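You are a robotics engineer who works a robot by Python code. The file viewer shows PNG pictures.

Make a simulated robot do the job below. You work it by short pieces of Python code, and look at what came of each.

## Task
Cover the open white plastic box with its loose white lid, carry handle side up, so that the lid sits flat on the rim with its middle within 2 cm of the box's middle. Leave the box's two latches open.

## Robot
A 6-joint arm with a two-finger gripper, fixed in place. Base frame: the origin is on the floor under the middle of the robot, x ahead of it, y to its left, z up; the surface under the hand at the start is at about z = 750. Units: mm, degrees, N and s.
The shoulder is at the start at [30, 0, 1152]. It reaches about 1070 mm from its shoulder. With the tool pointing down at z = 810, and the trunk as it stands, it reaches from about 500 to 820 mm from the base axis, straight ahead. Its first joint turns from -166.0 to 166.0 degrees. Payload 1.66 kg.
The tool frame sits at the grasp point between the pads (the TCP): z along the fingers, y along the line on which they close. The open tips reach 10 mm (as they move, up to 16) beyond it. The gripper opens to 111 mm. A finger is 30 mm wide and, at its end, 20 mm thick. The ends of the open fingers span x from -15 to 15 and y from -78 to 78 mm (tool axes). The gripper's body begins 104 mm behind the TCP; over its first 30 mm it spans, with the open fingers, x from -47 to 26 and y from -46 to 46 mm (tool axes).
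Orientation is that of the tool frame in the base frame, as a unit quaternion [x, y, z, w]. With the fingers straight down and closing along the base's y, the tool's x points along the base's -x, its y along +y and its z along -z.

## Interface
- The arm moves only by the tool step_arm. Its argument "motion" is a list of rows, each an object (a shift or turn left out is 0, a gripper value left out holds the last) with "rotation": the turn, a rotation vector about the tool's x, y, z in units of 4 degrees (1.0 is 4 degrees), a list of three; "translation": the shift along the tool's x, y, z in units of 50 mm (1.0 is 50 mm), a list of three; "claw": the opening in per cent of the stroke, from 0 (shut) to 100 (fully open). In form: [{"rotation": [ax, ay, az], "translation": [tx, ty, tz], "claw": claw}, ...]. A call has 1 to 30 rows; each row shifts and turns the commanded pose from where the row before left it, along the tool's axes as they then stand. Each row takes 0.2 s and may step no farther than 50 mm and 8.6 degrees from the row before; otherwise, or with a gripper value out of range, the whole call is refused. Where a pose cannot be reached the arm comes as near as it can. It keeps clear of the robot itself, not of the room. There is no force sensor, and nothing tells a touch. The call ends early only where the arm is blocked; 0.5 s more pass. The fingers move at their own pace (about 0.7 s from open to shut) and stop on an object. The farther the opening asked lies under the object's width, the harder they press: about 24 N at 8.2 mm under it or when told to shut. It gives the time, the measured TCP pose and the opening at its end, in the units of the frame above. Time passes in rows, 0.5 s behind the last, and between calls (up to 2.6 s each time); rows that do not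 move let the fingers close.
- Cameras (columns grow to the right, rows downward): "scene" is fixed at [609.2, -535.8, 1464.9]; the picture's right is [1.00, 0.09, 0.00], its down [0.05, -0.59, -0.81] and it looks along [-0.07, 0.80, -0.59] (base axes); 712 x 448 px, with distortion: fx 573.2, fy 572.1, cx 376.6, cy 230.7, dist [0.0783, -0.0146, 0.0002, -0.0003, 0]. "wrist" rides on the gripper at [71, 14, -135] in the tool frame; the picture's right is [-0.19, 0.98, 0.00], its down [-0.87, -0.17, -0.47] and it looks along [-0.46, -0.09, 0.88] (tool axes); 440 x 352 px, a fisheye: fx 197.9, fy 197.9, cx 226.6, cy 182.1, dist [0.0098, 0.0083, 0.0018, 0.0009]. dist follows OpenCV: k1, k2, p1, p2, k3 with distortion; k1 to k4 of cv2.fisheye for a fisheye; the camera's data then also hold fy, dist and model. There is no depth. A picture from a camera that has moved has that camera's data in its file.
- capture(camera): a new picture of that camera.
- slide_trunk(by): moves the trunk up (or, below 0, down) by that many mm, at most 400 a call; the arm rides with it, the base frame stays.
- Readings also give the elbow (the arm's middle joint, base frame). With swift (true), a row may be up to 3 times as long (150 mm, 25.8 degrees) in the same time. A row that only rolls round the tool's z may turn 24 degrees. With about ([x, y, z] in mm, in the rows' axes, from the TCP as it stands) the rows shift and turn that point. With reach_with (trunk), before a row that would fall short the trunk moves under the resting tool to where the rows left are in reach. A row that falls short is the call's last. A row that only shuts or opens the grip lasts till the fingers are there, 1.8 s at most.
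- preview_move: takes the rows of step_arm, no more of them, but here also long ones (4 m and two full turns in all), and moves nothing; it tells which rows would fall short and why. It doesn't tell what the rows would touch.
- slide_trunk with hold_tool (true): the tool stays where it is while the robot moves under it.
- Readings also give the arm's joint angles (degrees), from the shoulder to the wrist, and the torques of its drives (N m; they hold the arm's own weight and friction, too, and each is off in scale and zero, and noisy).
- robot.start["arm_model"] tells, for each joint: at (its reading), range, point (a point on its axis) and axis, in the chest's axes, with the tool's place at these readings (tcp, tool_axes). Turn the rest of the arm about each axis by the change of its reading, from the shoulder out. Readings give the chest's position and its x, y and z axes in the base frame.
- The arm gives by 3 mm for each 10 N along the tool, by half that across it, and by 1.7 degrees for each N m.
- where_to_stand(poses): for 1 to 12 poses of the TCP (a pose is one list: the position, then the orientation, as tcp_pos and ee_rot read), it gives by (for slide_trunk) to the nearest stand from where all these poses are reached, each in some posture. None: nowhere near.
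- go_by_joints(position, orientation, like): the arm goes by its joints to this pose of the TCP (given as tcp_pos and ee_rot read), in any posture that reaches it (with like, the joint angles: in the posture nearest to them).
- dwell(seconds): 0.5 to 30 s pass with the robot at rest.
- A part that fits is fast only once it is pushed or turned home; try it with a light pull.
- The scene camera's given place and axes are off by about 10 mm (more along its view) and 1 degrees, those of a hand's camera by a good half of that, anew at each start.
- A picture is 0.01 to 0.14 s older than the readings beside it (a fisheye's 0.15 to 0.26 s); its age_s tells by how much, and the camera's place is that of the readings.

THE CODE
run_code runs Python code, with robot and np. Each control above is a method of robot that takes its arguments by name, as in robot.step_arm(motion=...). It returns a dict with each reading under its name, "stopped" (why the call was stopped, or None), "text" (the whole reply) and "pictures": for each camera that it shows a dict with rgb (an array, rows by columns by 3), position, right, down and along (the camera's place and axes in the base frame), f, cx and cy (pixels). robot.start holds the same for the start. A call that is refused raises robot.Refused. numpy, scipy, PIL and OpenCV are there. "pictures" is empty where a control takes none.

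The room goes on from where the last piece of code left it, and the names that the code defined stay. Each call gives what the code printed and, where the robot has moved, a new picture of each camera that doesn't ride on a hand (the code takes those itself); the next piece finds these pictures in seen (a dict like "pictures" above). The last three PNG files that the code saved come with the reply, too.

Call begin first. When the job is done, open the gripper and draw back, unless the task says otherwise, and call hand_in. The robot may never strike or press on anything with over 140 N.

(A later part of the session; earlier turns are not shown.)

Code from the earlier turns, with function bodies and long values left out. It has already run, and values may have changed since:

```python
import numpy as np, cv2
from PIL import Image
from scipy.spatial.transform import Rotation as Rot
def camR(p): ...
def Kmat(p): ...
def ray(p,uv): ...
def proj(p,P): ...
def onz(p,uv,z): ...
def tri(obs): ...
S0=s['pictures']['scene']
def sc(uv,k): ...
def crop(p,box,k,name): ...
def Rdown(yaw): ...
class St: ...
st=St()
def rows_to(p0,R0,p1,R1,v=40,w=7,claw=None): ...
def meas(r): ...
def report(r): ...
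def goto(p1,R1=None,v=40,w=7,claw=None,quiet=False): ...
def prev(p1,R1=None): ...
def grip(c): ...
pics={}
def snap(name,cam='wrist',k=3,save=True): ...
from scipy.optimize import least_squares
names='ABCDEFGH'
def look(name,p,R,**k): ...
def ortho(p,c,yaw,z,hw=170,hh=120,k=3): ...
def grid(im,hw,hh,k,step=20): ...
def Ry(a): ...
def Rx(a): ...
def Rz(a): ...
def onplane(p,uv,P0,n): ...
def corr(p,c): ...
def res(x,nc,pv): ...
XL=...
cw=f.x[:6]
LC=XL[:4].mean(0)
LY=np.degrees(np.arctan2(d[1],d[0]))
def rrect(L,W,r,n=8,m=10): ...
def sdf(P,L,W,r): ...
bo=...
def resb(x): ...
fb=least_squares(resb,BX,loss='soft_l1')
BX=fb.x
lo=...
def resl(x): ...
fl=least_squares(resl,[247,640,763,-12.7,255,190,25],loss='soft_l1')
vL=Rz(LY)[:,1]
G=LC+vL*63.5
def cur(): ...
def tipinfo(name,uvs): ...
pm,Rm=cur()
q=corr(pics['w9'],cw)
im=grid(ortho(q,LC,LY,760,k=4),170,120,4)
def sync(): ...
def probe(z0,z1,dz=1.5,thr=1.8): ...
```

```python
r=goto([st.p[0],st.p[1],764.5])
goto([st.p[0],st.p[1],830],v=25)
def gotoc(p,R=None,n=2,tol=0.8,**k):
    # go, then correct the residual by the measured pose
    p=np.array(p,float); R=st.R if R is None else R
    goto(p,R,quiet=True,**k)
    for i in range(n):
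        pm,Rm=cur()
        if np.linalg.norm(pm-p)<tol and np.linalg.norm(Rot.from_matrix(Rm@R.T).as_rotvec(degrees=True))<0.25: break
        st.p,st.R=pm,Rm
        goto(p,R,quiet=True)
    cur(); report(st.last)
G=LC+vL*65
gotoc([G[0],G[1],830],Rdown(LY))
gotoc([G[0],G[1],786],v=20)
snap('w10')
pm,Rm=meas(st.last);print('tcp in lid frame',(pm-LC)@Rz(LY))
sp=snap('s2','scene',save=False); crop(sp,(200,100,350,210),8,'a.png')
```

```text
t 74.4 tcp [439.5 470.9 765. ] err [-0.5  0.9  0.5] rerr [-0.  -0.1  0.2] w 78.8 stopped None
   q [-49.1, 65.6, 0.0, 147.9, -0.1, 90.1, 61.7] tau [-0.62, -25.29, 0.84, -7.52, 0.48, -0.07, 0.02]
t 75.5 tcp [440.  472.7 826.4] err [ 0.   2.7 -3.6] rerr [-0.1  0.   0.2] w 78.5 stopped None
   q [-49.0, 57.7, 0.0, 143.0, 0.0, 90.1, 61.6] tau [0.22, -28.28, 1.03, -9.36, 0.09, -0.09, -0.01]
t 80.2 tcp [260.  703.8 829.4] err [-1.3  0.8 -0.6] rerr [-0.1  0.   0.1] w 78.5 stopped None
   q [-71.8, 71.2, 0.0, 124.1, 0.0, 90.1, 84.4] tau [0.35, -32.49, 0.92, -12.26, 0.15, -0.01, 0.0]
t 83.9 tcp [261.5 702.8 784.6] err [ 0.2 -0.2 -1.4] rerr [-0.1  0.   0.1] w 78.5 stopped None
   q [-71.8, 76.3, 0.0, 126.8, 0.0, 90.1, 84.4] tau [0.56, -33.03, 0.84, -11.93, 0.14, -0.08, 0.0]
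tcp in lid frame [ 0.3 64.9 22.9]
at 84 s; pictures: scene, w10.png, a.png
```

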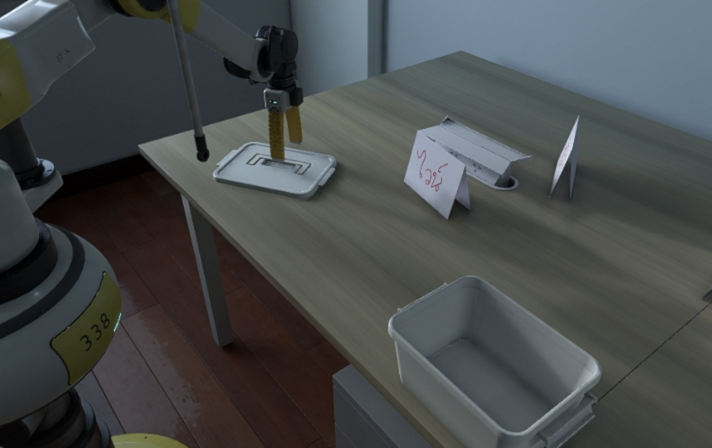

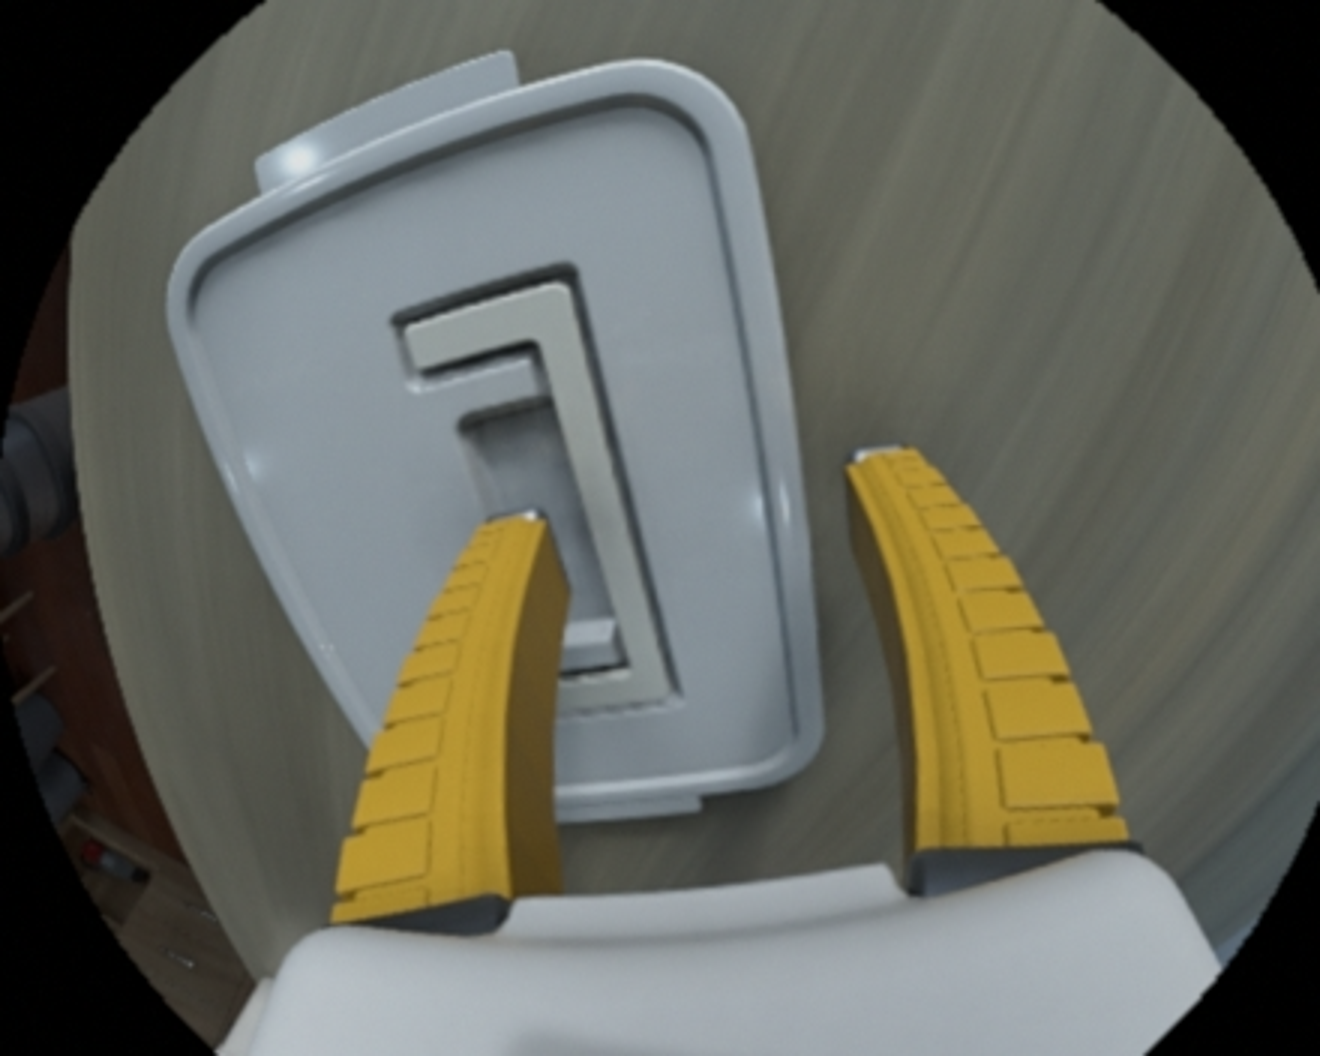

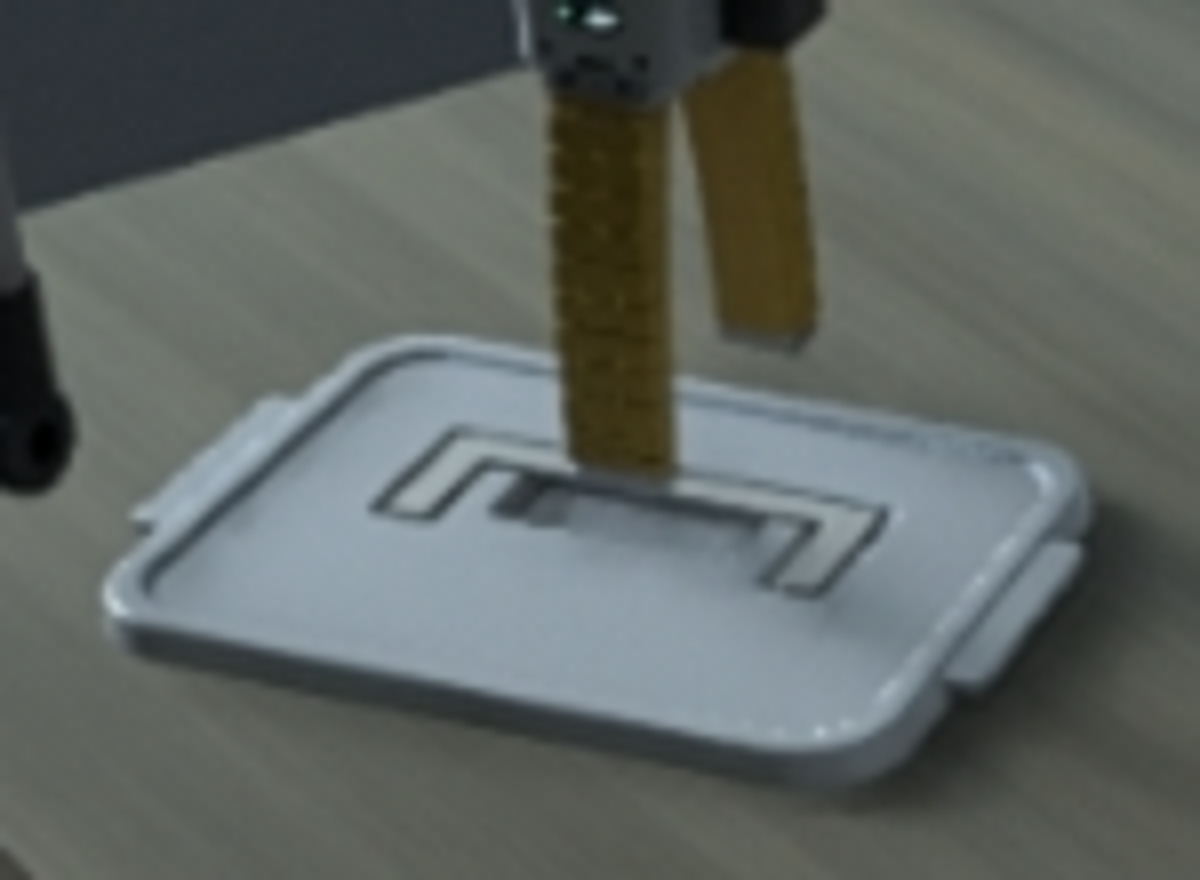

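```python
goto(st.p+vL*1.5+[0,0,-4])
def probe(z0,z1,dz=1.5,thr=2.2,tt=2.0):
    pm,_=cur(); e0=pm[2]-st.p[2]; t0=np.array(st.last['joint torques'])
    z=z0
    while z>=z1:
        r=goto([st.p[0],st.p[1],z],quiet=True)
        pm,Rm=meas(r); t=np.array(r['joint torques'])
        print('cmd %.1f meas %.1f dev %.1f'%(z,pm[2],pm[2]-z-e0),pm[:2],'dtau',(t-t0).round(2).tolist(),'w',r['width'])
        if pm[2]-z-e0>thr or (t-t0)[1]>tt: return z,pm[2]
        z-=dz
print(probe(780,764,1.5))
snap('w11')
sp=snap('s2','scene',save=False); crop(sp,(200,100,350,210),8,'a.png')
```

```text
t 84.3 tcp [261.9 705.  780.3] err [ 0.3  0.6 -1.7] rerr [-0.1  0.   0.1] w 78.5 stopped None
   q [-71.9, 77.0, 0.0, 126.7, 0.0, 90.1, 84.5] tau [0.31, -32.81, 0.64, -12.18, 0.14, 0.0, 0.01]
cmd 780.0 meas 778.4 dev -0.4 [261.2 705.3] dtau [-0.12, 0.6, -0.02, 0.15, -0.01, 0.07, 0.01] w 78.5
cmd 778.5 meas 777.4 dev 0.1 [260.6 704.4] dtau [0.07, 0.71, 0.15, 0.3, -0.01, 0.01, 0.04] w 78.5
cmd 777.0 meas 775.6 dev -0.2 [260.8 704.5] dtau [-0.19, 0.81, -0.09, 0.6, 0.02, 0.03, -0.01] w 78.5
cmd 775.5 meas 774.8 dev 0.5 [260.9 704. ] dtau [0.09, 0.72, 0.03, 0.28, -0.03, 0.03, 0.02] w 78.5
cmd 774.0 meas 772.4 dev -0.4 [261.1 704.5] dtau [-0.02, 0.92, 0.01, 0.21, -0.04, 0.01, 0.02] w 78.5
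cmd 772.5 meas 769.9 dev -1.4 [260.5 705.7] dtau [-0.01, 0.57, 0.14, -0.05, 0.01, 0.0, 0.03] w 78.5
cmd 771.0 meas 769.6 dev -0.2 [261.6 704.9] dtau [-0.04, 0.93, 0.06, 0.15, 0.0, 0.03, 0.05] w 78.5
cmd 769.5 meas 768.4 dev 0.1 [260.1 704.7] dtau [-0.08, 0.37, 0.05, -0.23, -0.02, 0.07, 0.07] w 78.5
cmd 768.0 meas 768.3 dev 1.5 [260.2 705.2] dtau [-0.93, 1.11, 0.12, 0.63, 0.14, -0.31, 0.08] w 78.5
cmd 766.5 meas 767.9 dev 2.6 [262.3 703.9] dtau [-1.61, 3.11, 0.11, 2.04, 0.48, -0.13, 0.04] w 78.5
(766.5, np.float64(767.9))
at 90 s; pictures: scene, w11.png, a.png
```

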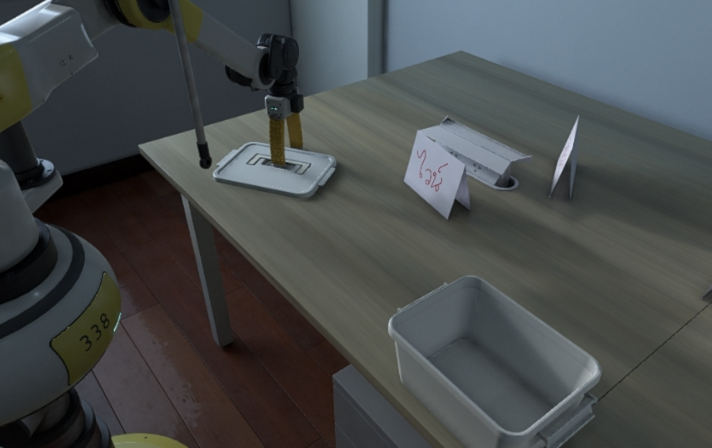

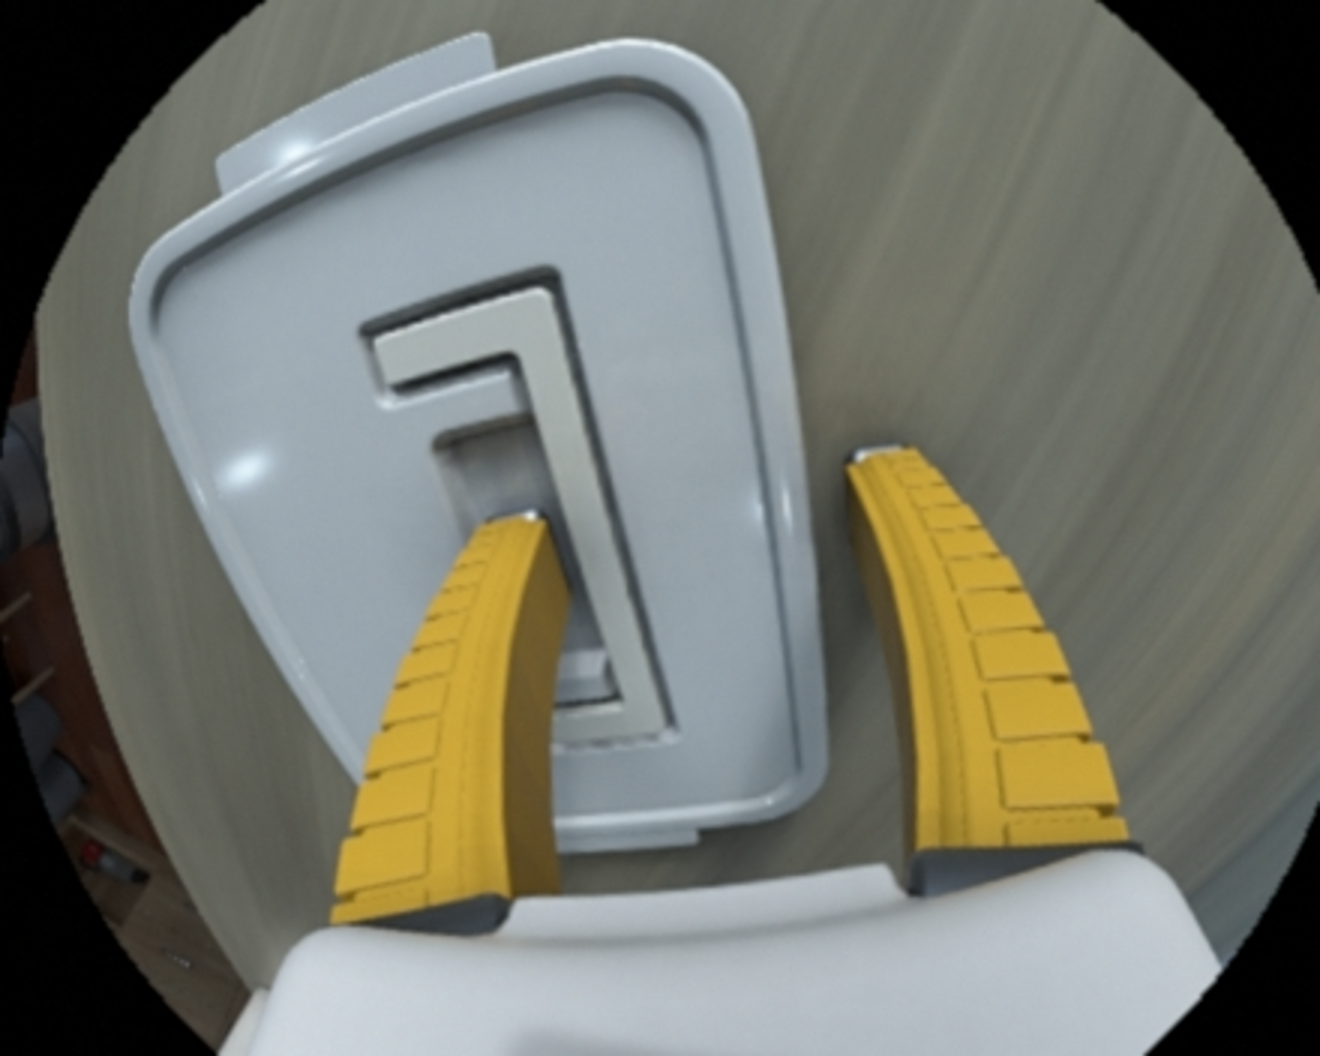

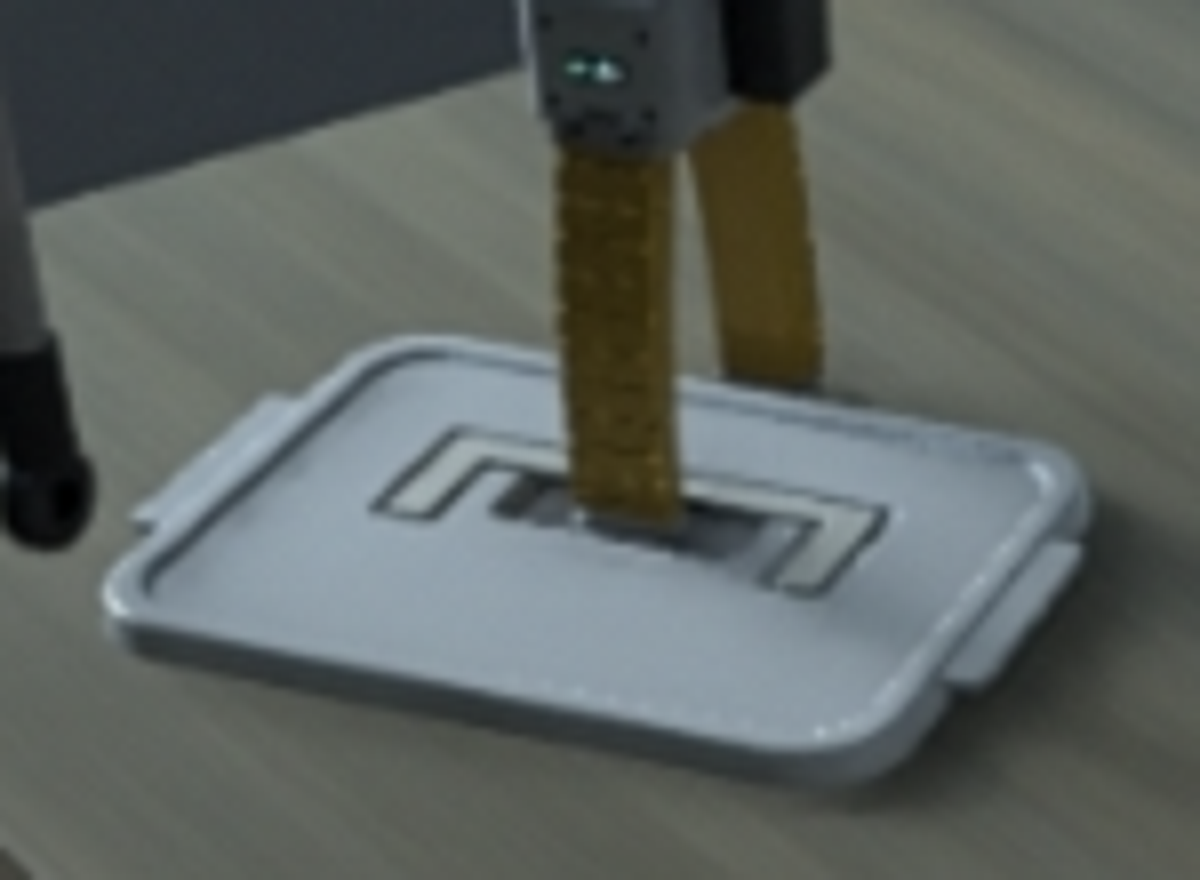

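```python
goto(np.array([st.p[0],st.p[1],770.3])-vL*1.5)
grip(63)
grip(57)
grip(48)
robot.dwell(seconds=0.5)
snap('w12'); report(st.last)
sp=snap('s2','scene',save=False); crop(sp,(200,100,350,210),8,'a.png')
```

```text
t 90.1 tcp [259.4 703.4 768.2] err [-1.9  0.4 -2.1] rerr [0.  0.  0.1] w 78.5 stopped None
   q [-71.9, 78.3, 0.0, 127.5, -0.1, 90.2, 84.5] tau [0.56, -33.14, 1.22, -11.72, 0.21, -0.07, 0.03]
t 90.6 tcp [259.4 703.4 768.3] err [-1.9  0.4 -2. ] rerr [0.  0.  0.1] w 70.8 stopped None
   q [-71.9, 78.2, 0.0, 127.6, -0.1, 90.1, 84.5] tau [0.46, -32.52, 0.83, -11.59, 0.1, -0.11, -0.03]
t 91.2 tcp [261.1 703.  768.9] err [-0.2  0.  -1.4] rerr [-0.1  0.   0.1] w 64.2 stopped None
   q [-71.9, 78.3, 0.0, 127.4, 0.0, 90.2, 84.5] tau [0.84, -32.98, 0.85, -11.43, 0.04, -0.15, -0.01]
t 92.6 tcp [261.2 703.1 771.4] err [-0.1  0.1  1.1] rerr [-0.3  0.2  0.1] w 59.7 stopped None
   q [-71.9, 78.3, 0.0, 127.1, 0.0, 90.4, 84.5] tau [0.18, -31.85, 1.07, -11.08, 0.23, -0.32, -0.05]
t 92.6 tcp [261.2 703.1 771.4] err [-0.1  0.1  1.1] rerr [-0.3  0.2  0.1] w 59.7 stopped None
   q [-71.9, 78.3, 0.0, 127.1, 0.0, 90.4, 84.5] tau [0.18, -31.85, 1.07, -11.08, 0.23, -0.32, -0.05]
at 93 s; pictures: scene, w12.png, a.png
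```

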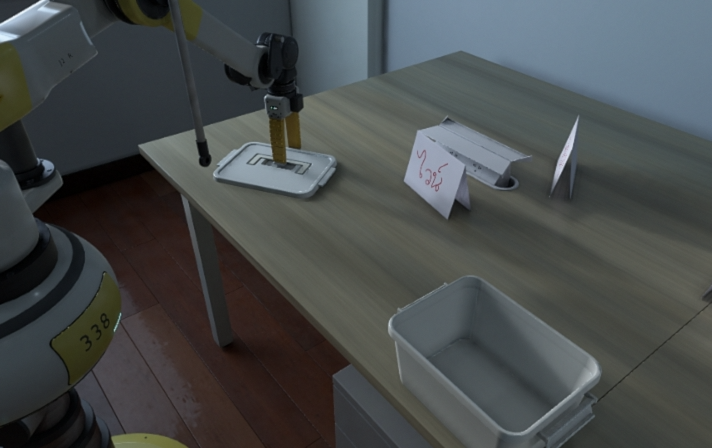

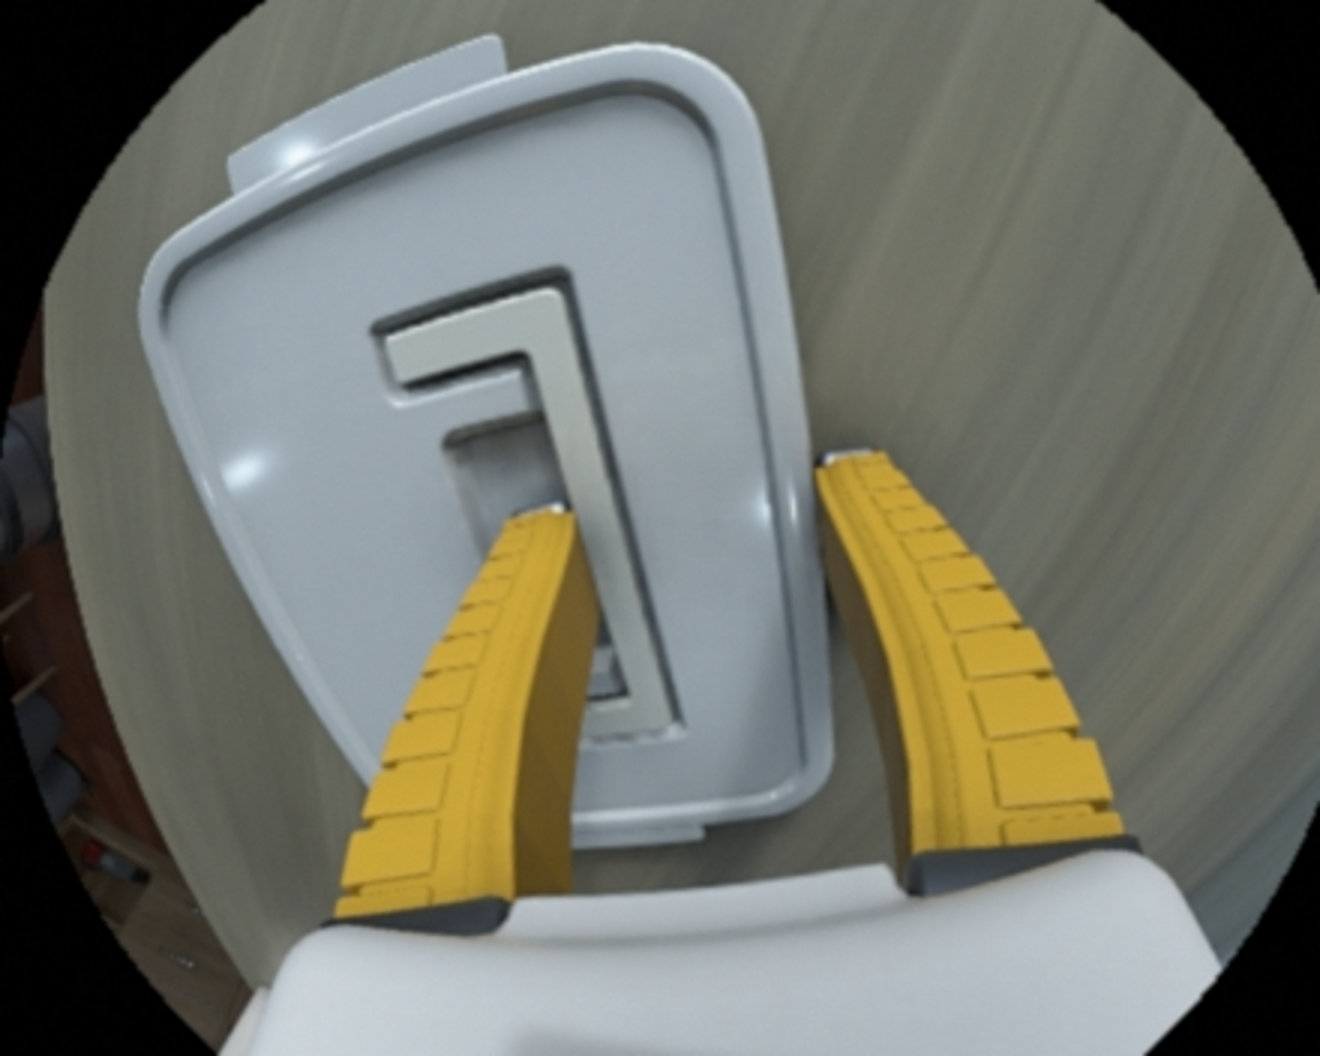

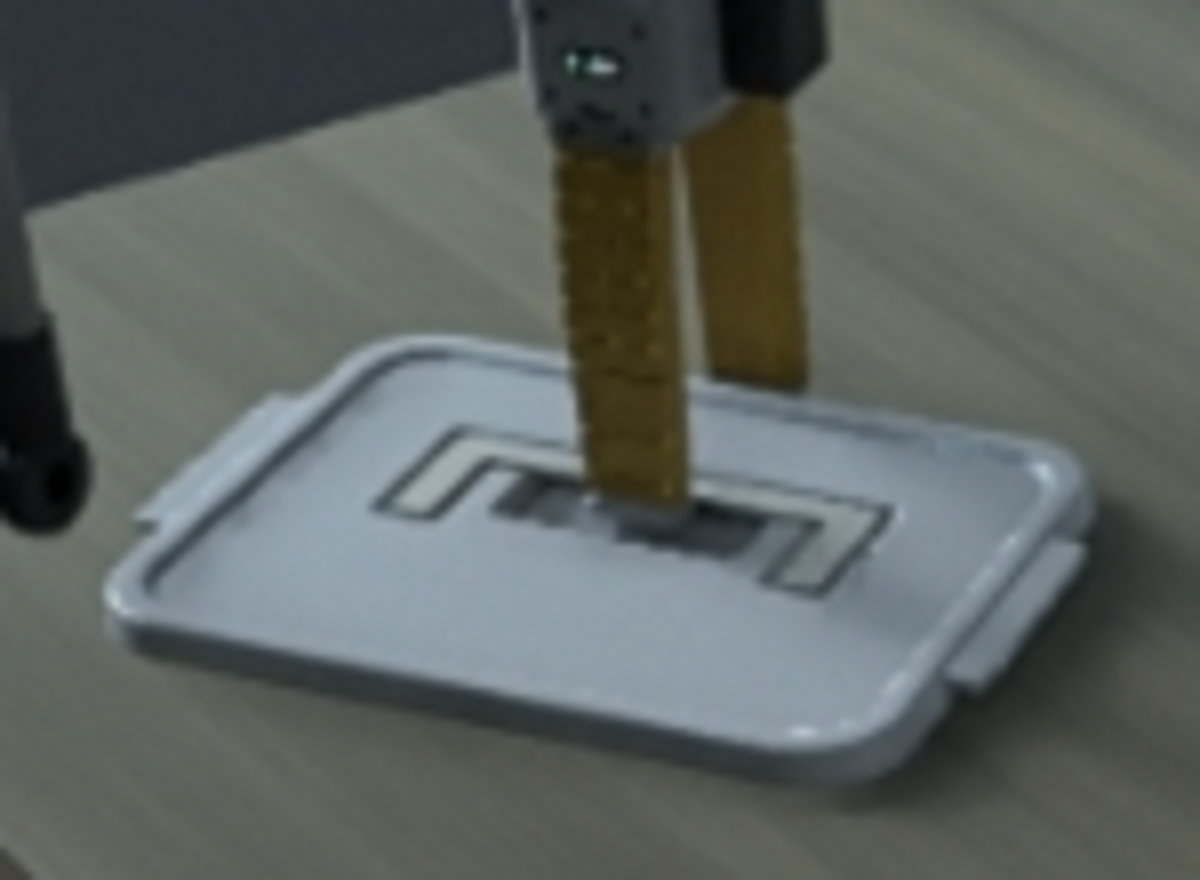

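```python
goto(st.p+[0,0,8],v=2)
robot.dwell(seconds=0.5)
snap('w13'); cur(); report(st.last)
sp=snap('s2','scene',save=False); crop(sp,(200,100,350,210),8,'a.png')
```

```text
t 94.2 tcp [260.5 703.1 776.3] err [-0.8  0.1 -2. ] rerr [0.  0.1 0.1] w 59.2 stopped None
   q [-71.8, 77.2, 0.0, 127.1, 0.1, 90.1, 84.4] tau [0.4, -32.27, 0.95, -11.82, 0.15, 0.01, -0.06]
t 95.2 tcp [260.5 703.1 776.3] err [-0.8  0.1 -2. ] rerr [0.  0.1 0.1] w 58.5 stopped None
   q [-71.8, 77.3, 0.0, 127.1, 0.1, 90.1, 84.4] tau [0.69, -32.58, 0.89, -11.82, 0.16, -0.1, -0.03]
at 95 s; pictures: scene, w13.png, a.png
```

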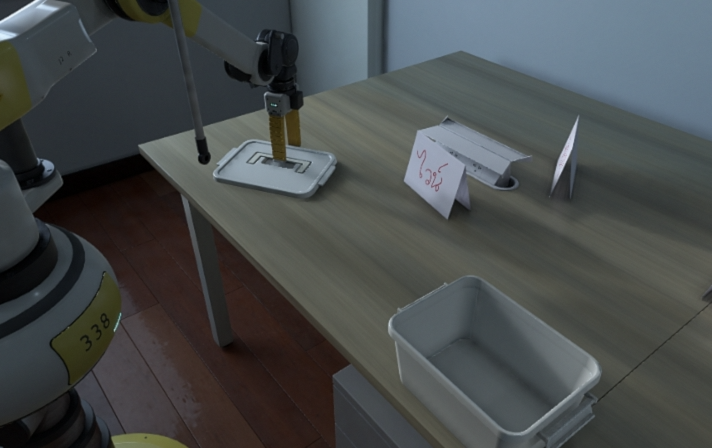

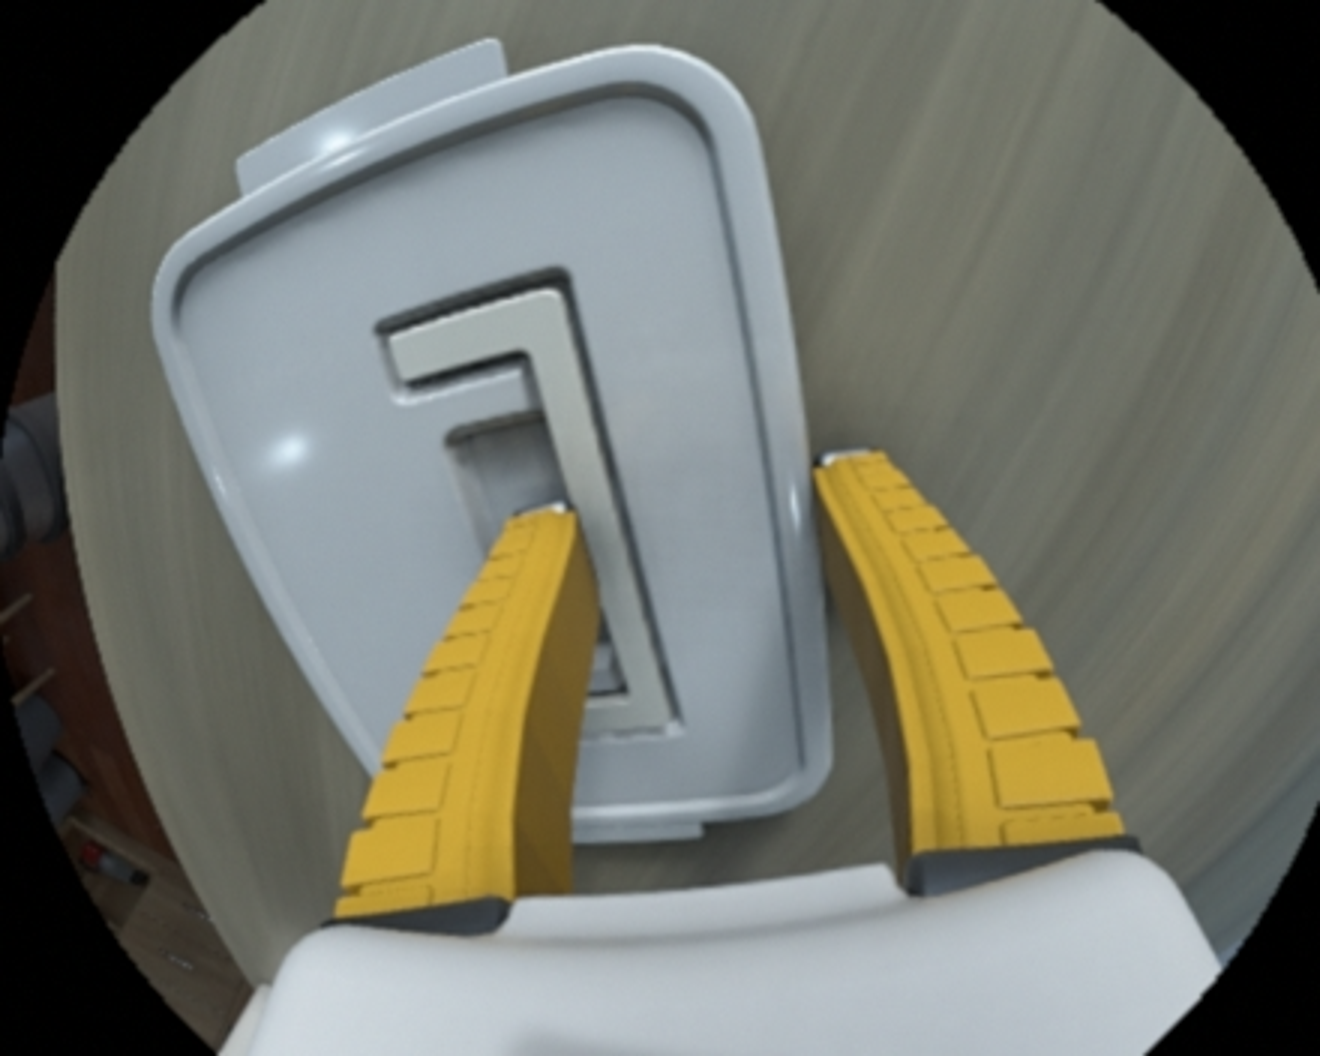

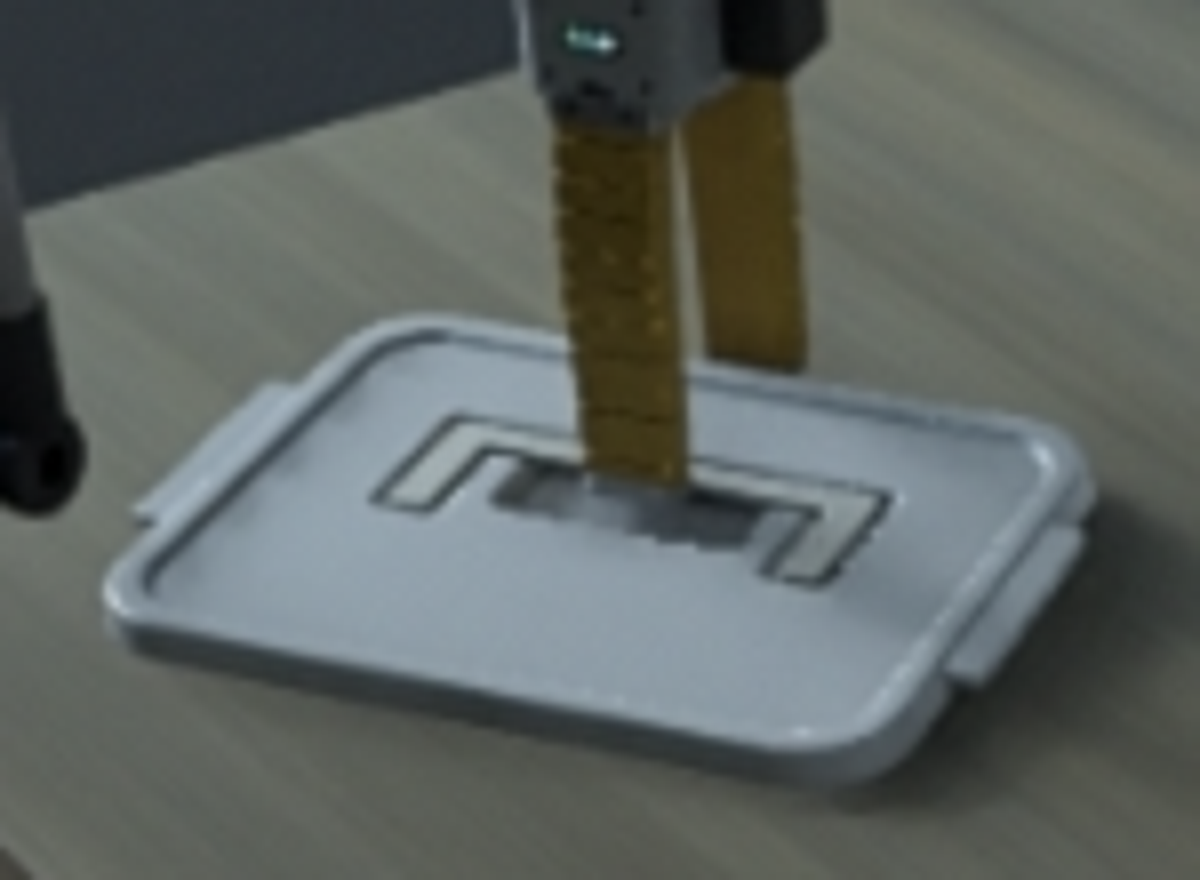

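```python
goto(st.p+[0,0,10],v=2)
robot.dwell(seconds=0.5)
snap('w14'); cur(); report(st.last)
sp=snap('s2','scene',save=False); crop(sp,(200,100,350,210),8,'a.png')
```

```text
t 97.1 tcp [260.5 702.7 787.3] err [-0.8 -0.3 -1. ] rerr [0.4 0.2 0.2] w 53.8 stopped None
   q [-71.8, 75.9, 0.0, 126.8, 0.3, 89.8, 84.4] tau [0.37, -32.42, 0.94, -11.84, 0.14, 0.01, -0.05]
t 98.1 tcp [260.5 702.7 787.3] err [-0.8 -0.3 -1. ] rerr [0.4 0.2 0.2] w 53.8 stopped None
   q [-71.8, 75.9, 0.0, 126.8, 0.3, 89.8, 84.4] tau [0.42, -32.68, 0.81, -11.98, 0.15, 0.01, -0.02]
at 98 s; pictures: scene, w14.png, a.png
```

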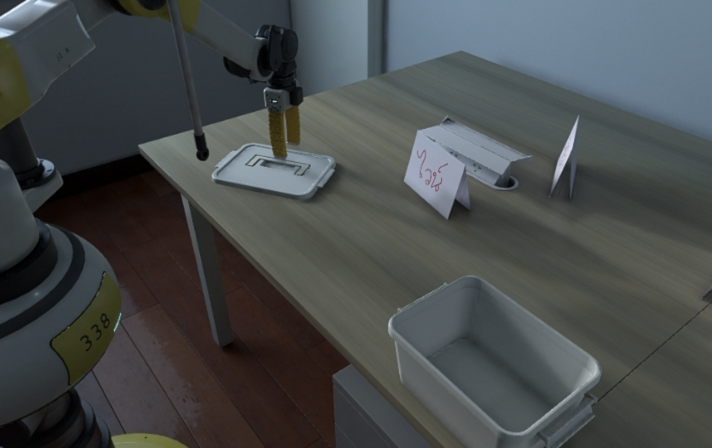

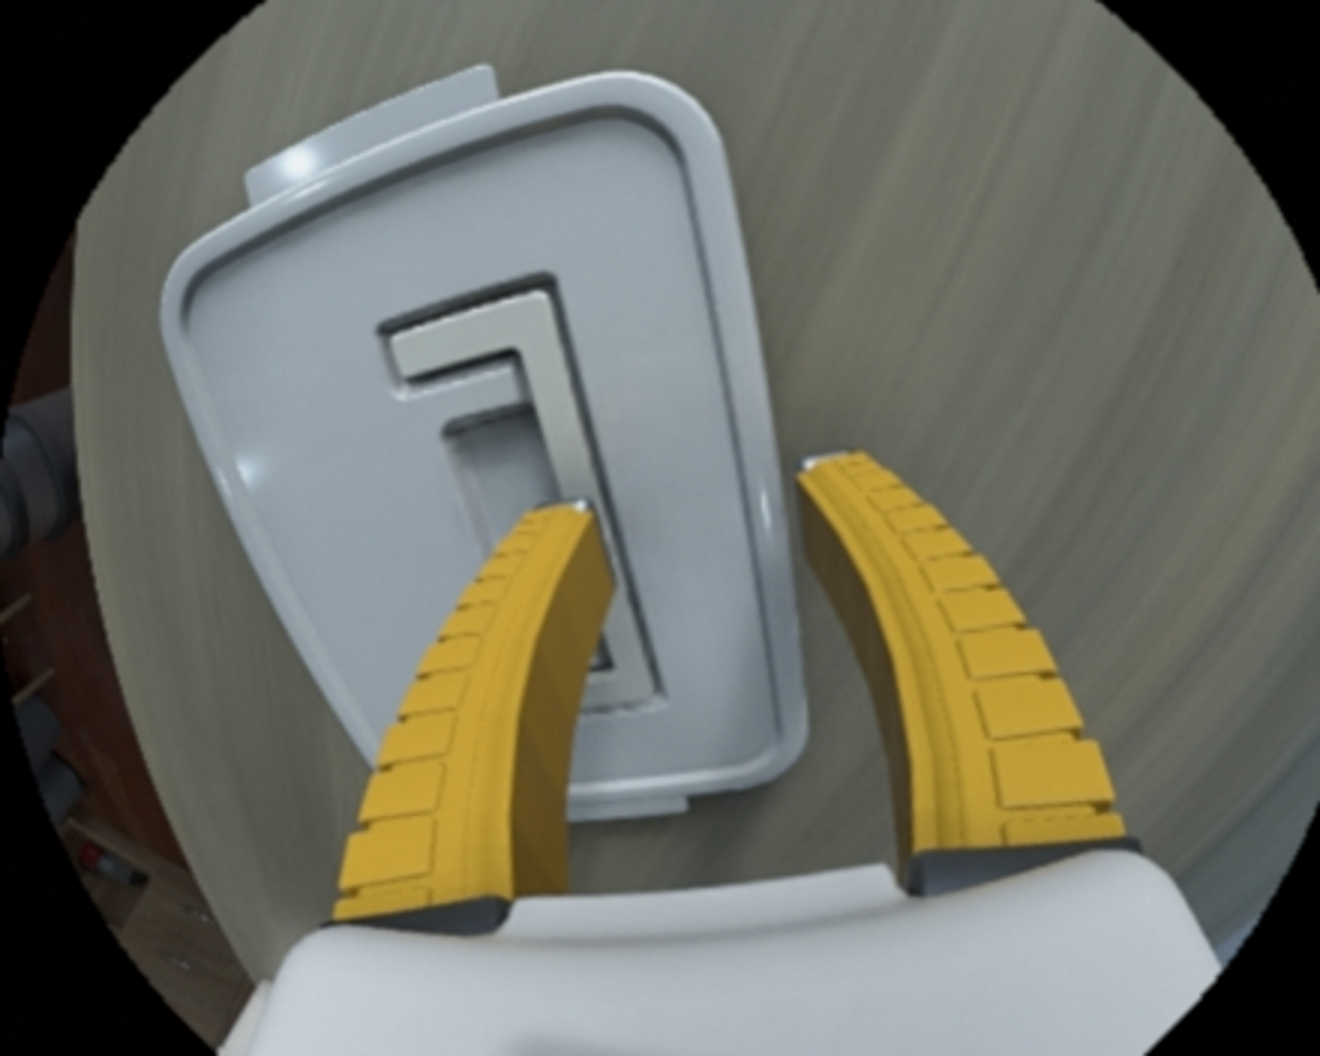

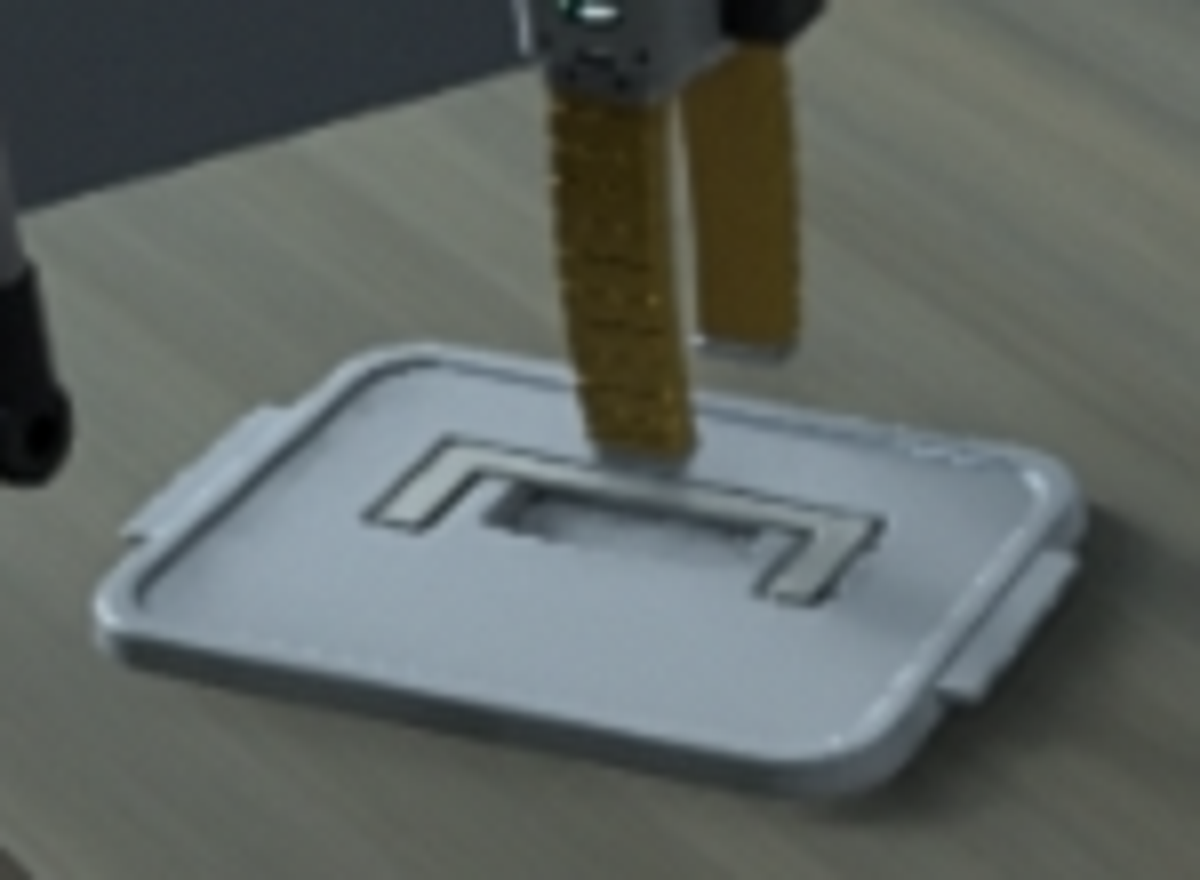

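```python
# lid model in its own frame (origin: middle, z=0 at table)
M={'A':(-139.2,-42,11.7),'B':(-139.2,42,11.7),'C':(139.2,-42,11.7),'D':(139.2,42,11.7)}
XLl=(XL-np.r_[LC[:2],750])@Rz(LY); print(XLl)
for n in 'EFGH': M[n]=tuple(XLl[names.index(n)])
def lidpose(name,pts,edge=(),x0=None,cam=None):
    q=corr(pics[name],cw) if cam is None else cam
    def rs(x):
        R=Rz(x[5])@Ry(x[4])@Rx(x[3])
        out=[]
        for n,uv in pts.items(): out+=list(proj(q,x[:3]+R@np.array(M[n]))[0]-sc(uv,3))
        if len(edge):
            P=onplane(q,sc(edge,3),x[:3]+R@[0,0,11.7],R[:,2]); P=((P-x[:3])@R)[:,:2]
            out+=list(sdf(P,255.4,192.5,29.3)*0.7)
        return np.array(out)
    f=least_squares(rs,np.r_[LC[:2],750,0,0,LY] if x0 is None else x0)
    print(name,f.x,'rms %.2f'%np.sqrt(np.mean(f.fun**2)));return f.x
lidpose('w11',dict(A=(216,160),B=(487,32),D=(698,842),E=(548,288),F=(668,729),G=(374,339)),[(130,310),(190,480),(290,680),(630,39),(745,110),(800,400),(826,750)])
lidpose('w12',dict(A=(227,160),B=(498,34),D=(705,838),E=(559,288),F=(675,725),G=(385,337)),[(140,310),(198,480),(297,680),(640,43),(756,115),(808,400),(832,750)])
lidpose('w13',dict(A=(236,162),B=(498,38),D=(703,835),E=(558,289),F=(674,723),G=(389,337)),[(152,310),(208,480),(305,680),(640,44),(753,115),(805,400),(831,750)])
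x14=lidpose('w14',dict(A=(245,174),B=(490,64),D=(689,810),E=(545,290),F=(654,698),G=(390,337)),[(162,310),(218,480),(318,680),(620,71),(718,135),(772,400),(806,730)])
ims=[Image.fromarray(pics[k]['rgb']).crop((150,135,320,215)).resize((1360,640),Image.BICUBIC) for k in ('w11','w12','w14')]
Image.fromarray(np.vstack([np.array(i) for i in ims])).save('b.png')
```

```text
[[-139.2  -41.9   11.5]
 [-139.    41.9   11.4]
 [ 139.2  -41.6   12.2]
 [ 139.    41.6   11.7]
 [ -71.8   41.8   10.3]
 [  71.5   42.3    9.7]
 [ -72.2   -7.1    9.9]
 [  71.6   -7.8   10.4]]
w11 [248.2 639.3 750.6  -0.3   0.3 -12.9] rms 0.44
w12 [248.2 639.1 750.1  -0.2   0.2 -12.9] rms 0.39
w13 [247.8 640.3 753.7   1.1   0.2 -12.9] rms 0.45
w14 [246.9 633.2 749.7  -0.1   0.3 -12.7] rms 0.34
at 98 s; pictures: b.png
```

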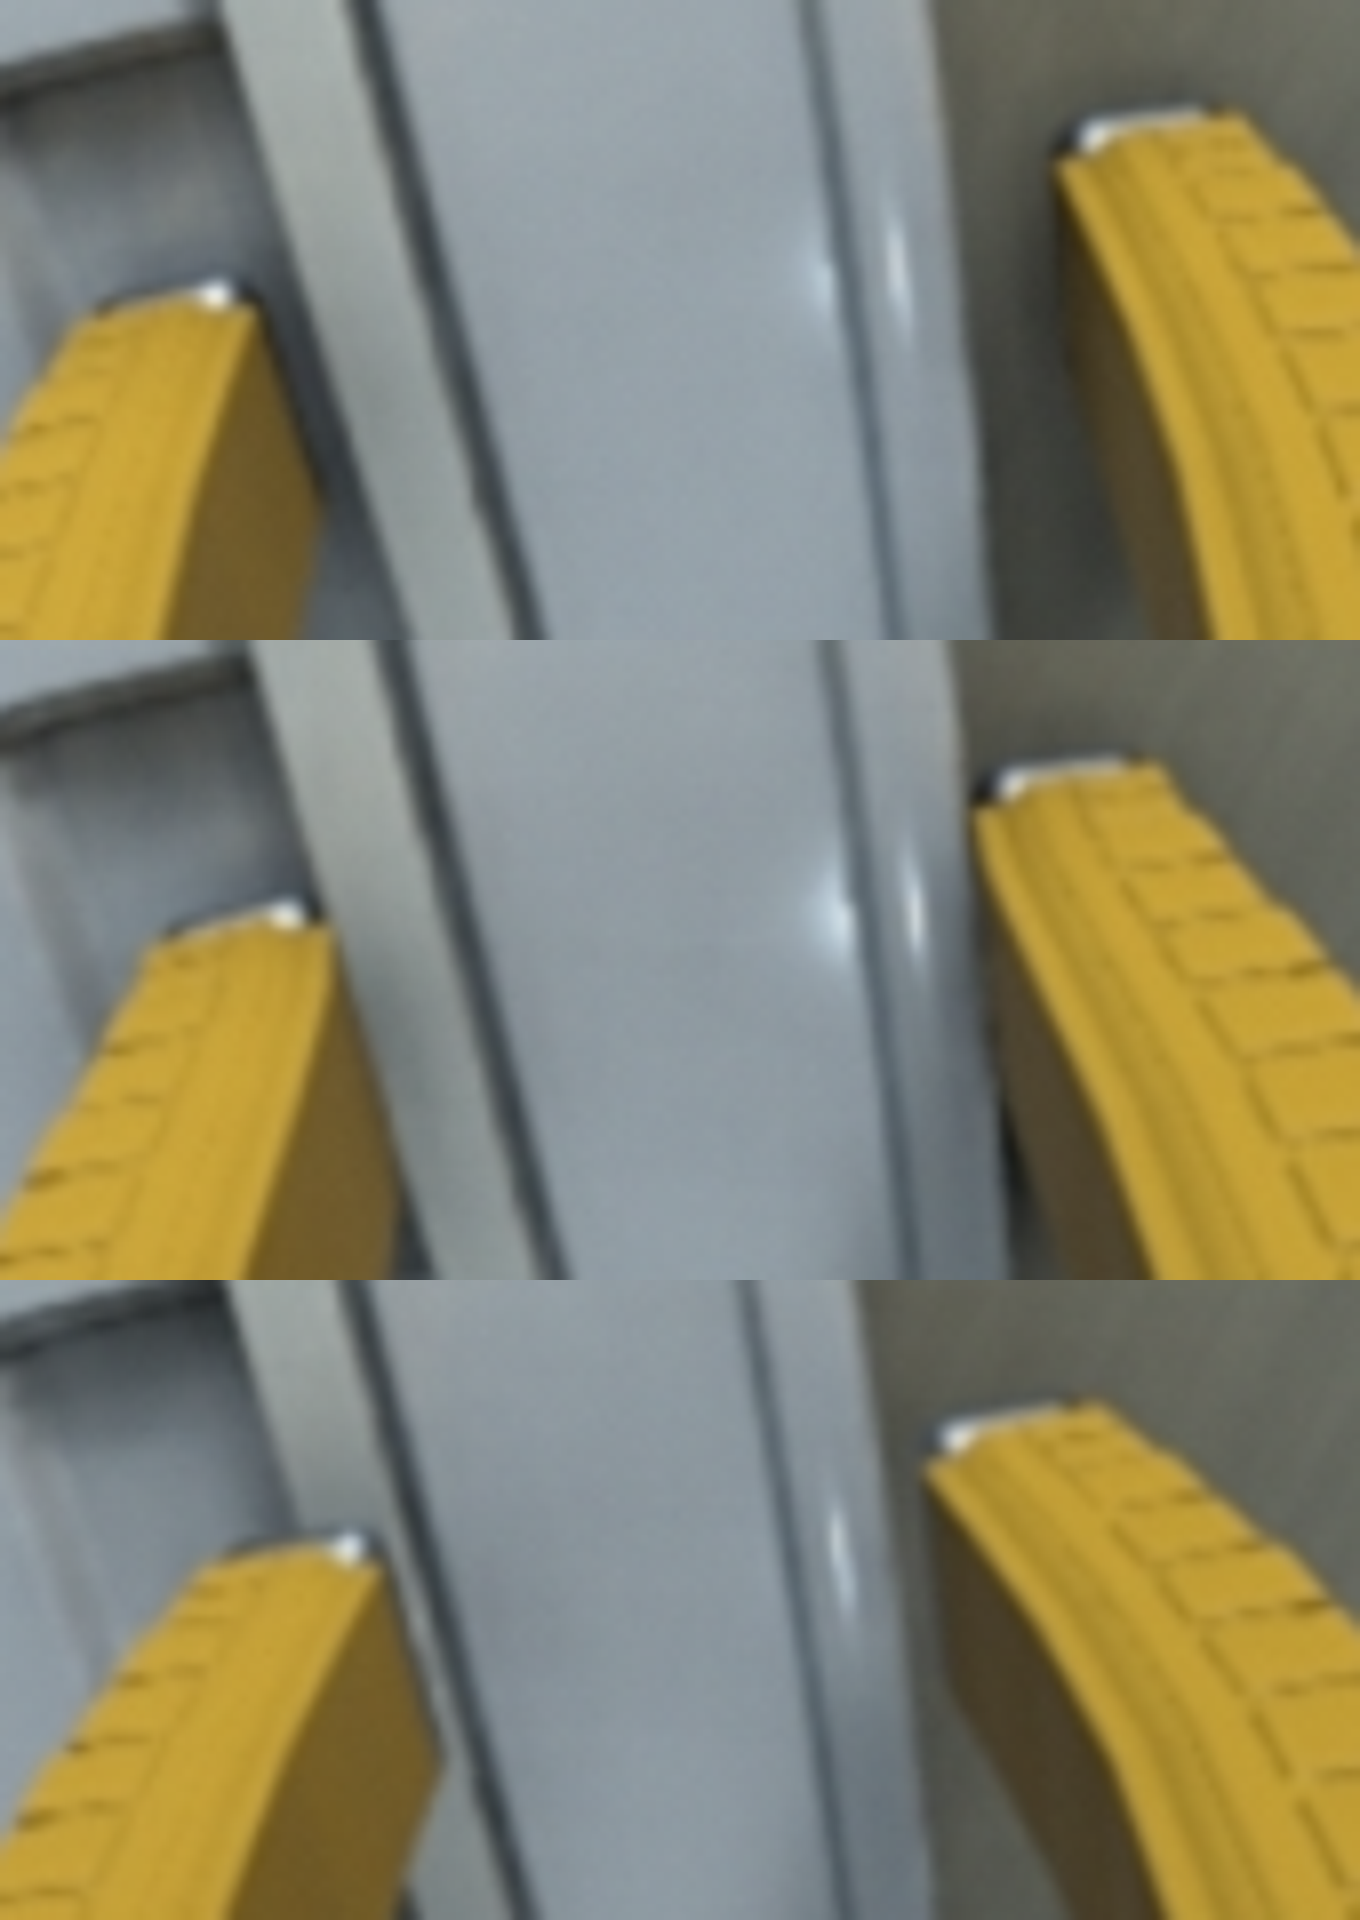

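```python
LP=x14.copy()
def lidaxes(x): R=Rz(x[5]); return R[:,0],R[:,1]
uL,vL=lidaxes(LP)
grip(67)
G=LP[:3]+vL*64.5
sync()
gotoc([G[0],G[1],783],Rdown(LP[5]))
snap('w15')
print('tcp in lid frame',(meas(st.last)[0]-LP[:3])@Rz(LP[5]))
goto([st.p[0],st.p[1],773],v=3)
print(probe(771.5,764,1.2,thr=3,tt=2.2))
print('tcp in lid frame',(cur()[0]-LP[:3])@Rz(LP[5]))
snap('w16')
```

```text
t 98.8 tcp [260.5 702.7 787.3] err [-0.8 -0.3 -1. ] rerr [0.4 0.2 0.2] w 75.4 stopped None
   q [-71.8, 75.9, 0.0, 126.8, 0.3, 89.8, 84.4] tau [0.28, -32.84, 0.91, -11.85, 0.17, -0.05, -0.03]
t 102.5 tcp [262.1 697.5 784.6] err [1.  1.4 1.6] rerr [ 0.3  0.2 -0.4] w 75.4 stopped None
   q [-71.5, 75.4, 0.0, 128.2, 0.3, 89.8, 84.6] tau [0.46, -32.62, 0.97, -11.72, 0.16, -0.02, -0.03]
tcp in lid frame [ 0.7 66.1 34.9]
t 103.6 tcp [262.7 698.  773. ] err [1.6 1.9 0. ] rerr [ 0.3  0.2 -0.4] w 75.4 stopped None
   q [-71.5, 76.7, 0.0, 128.6, 0.3, 89.8, 84.5] tau [0.59, -32.43, 1.05, -11.93, 0.24, 0.01, -0.05]
cmd 771.5 meas 772.1 dev 0.3 [262.2 696.7] dtau [-0.09, 0.41, -0.22, 0.37, 0.03, 0.08, 0.02] w 75.4
cmd 770.3 meas 769.0 dev -1.6 [263.3 697. ] dtau [-0.05, 0.24, 0.01, 0.31, 0.06, -0.02, 0.0] w 75.4
cmd 769.1 meas 768.9 dev -0.5 [262.5 696. ] dtau [0.07, -0.22, -0.01, 0.11, 0.04, -0.1, -0.01] w 75.4
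cmd 767.9 meas 767.6 dev -0.6 [262.6 697.2] dtau [-0.83, 0.94, 0.03, -0.01, 0.1, -0.06, 0.04] w 75.4
cmd 766.7 meas 767.4 dev 0.4 [262.6 697.1] dtau [-0.06, 1.47, 0.13, 0.7, 0.12, -0.05, -0.03] w 75.4
cmd 765.5 meas 768.3 dev 2.5 [262.3 696.3] dtau [-0.11, 2.74, 0.04, 1.95, 0.02, -0.22, 0.02] w 75.4
(765.4999999999998, np.float64(768.3))
tcp in lid frame [ 1.2 65.1 18.4]
at 107 s; pictures: scene, w15.png, w16.png
```

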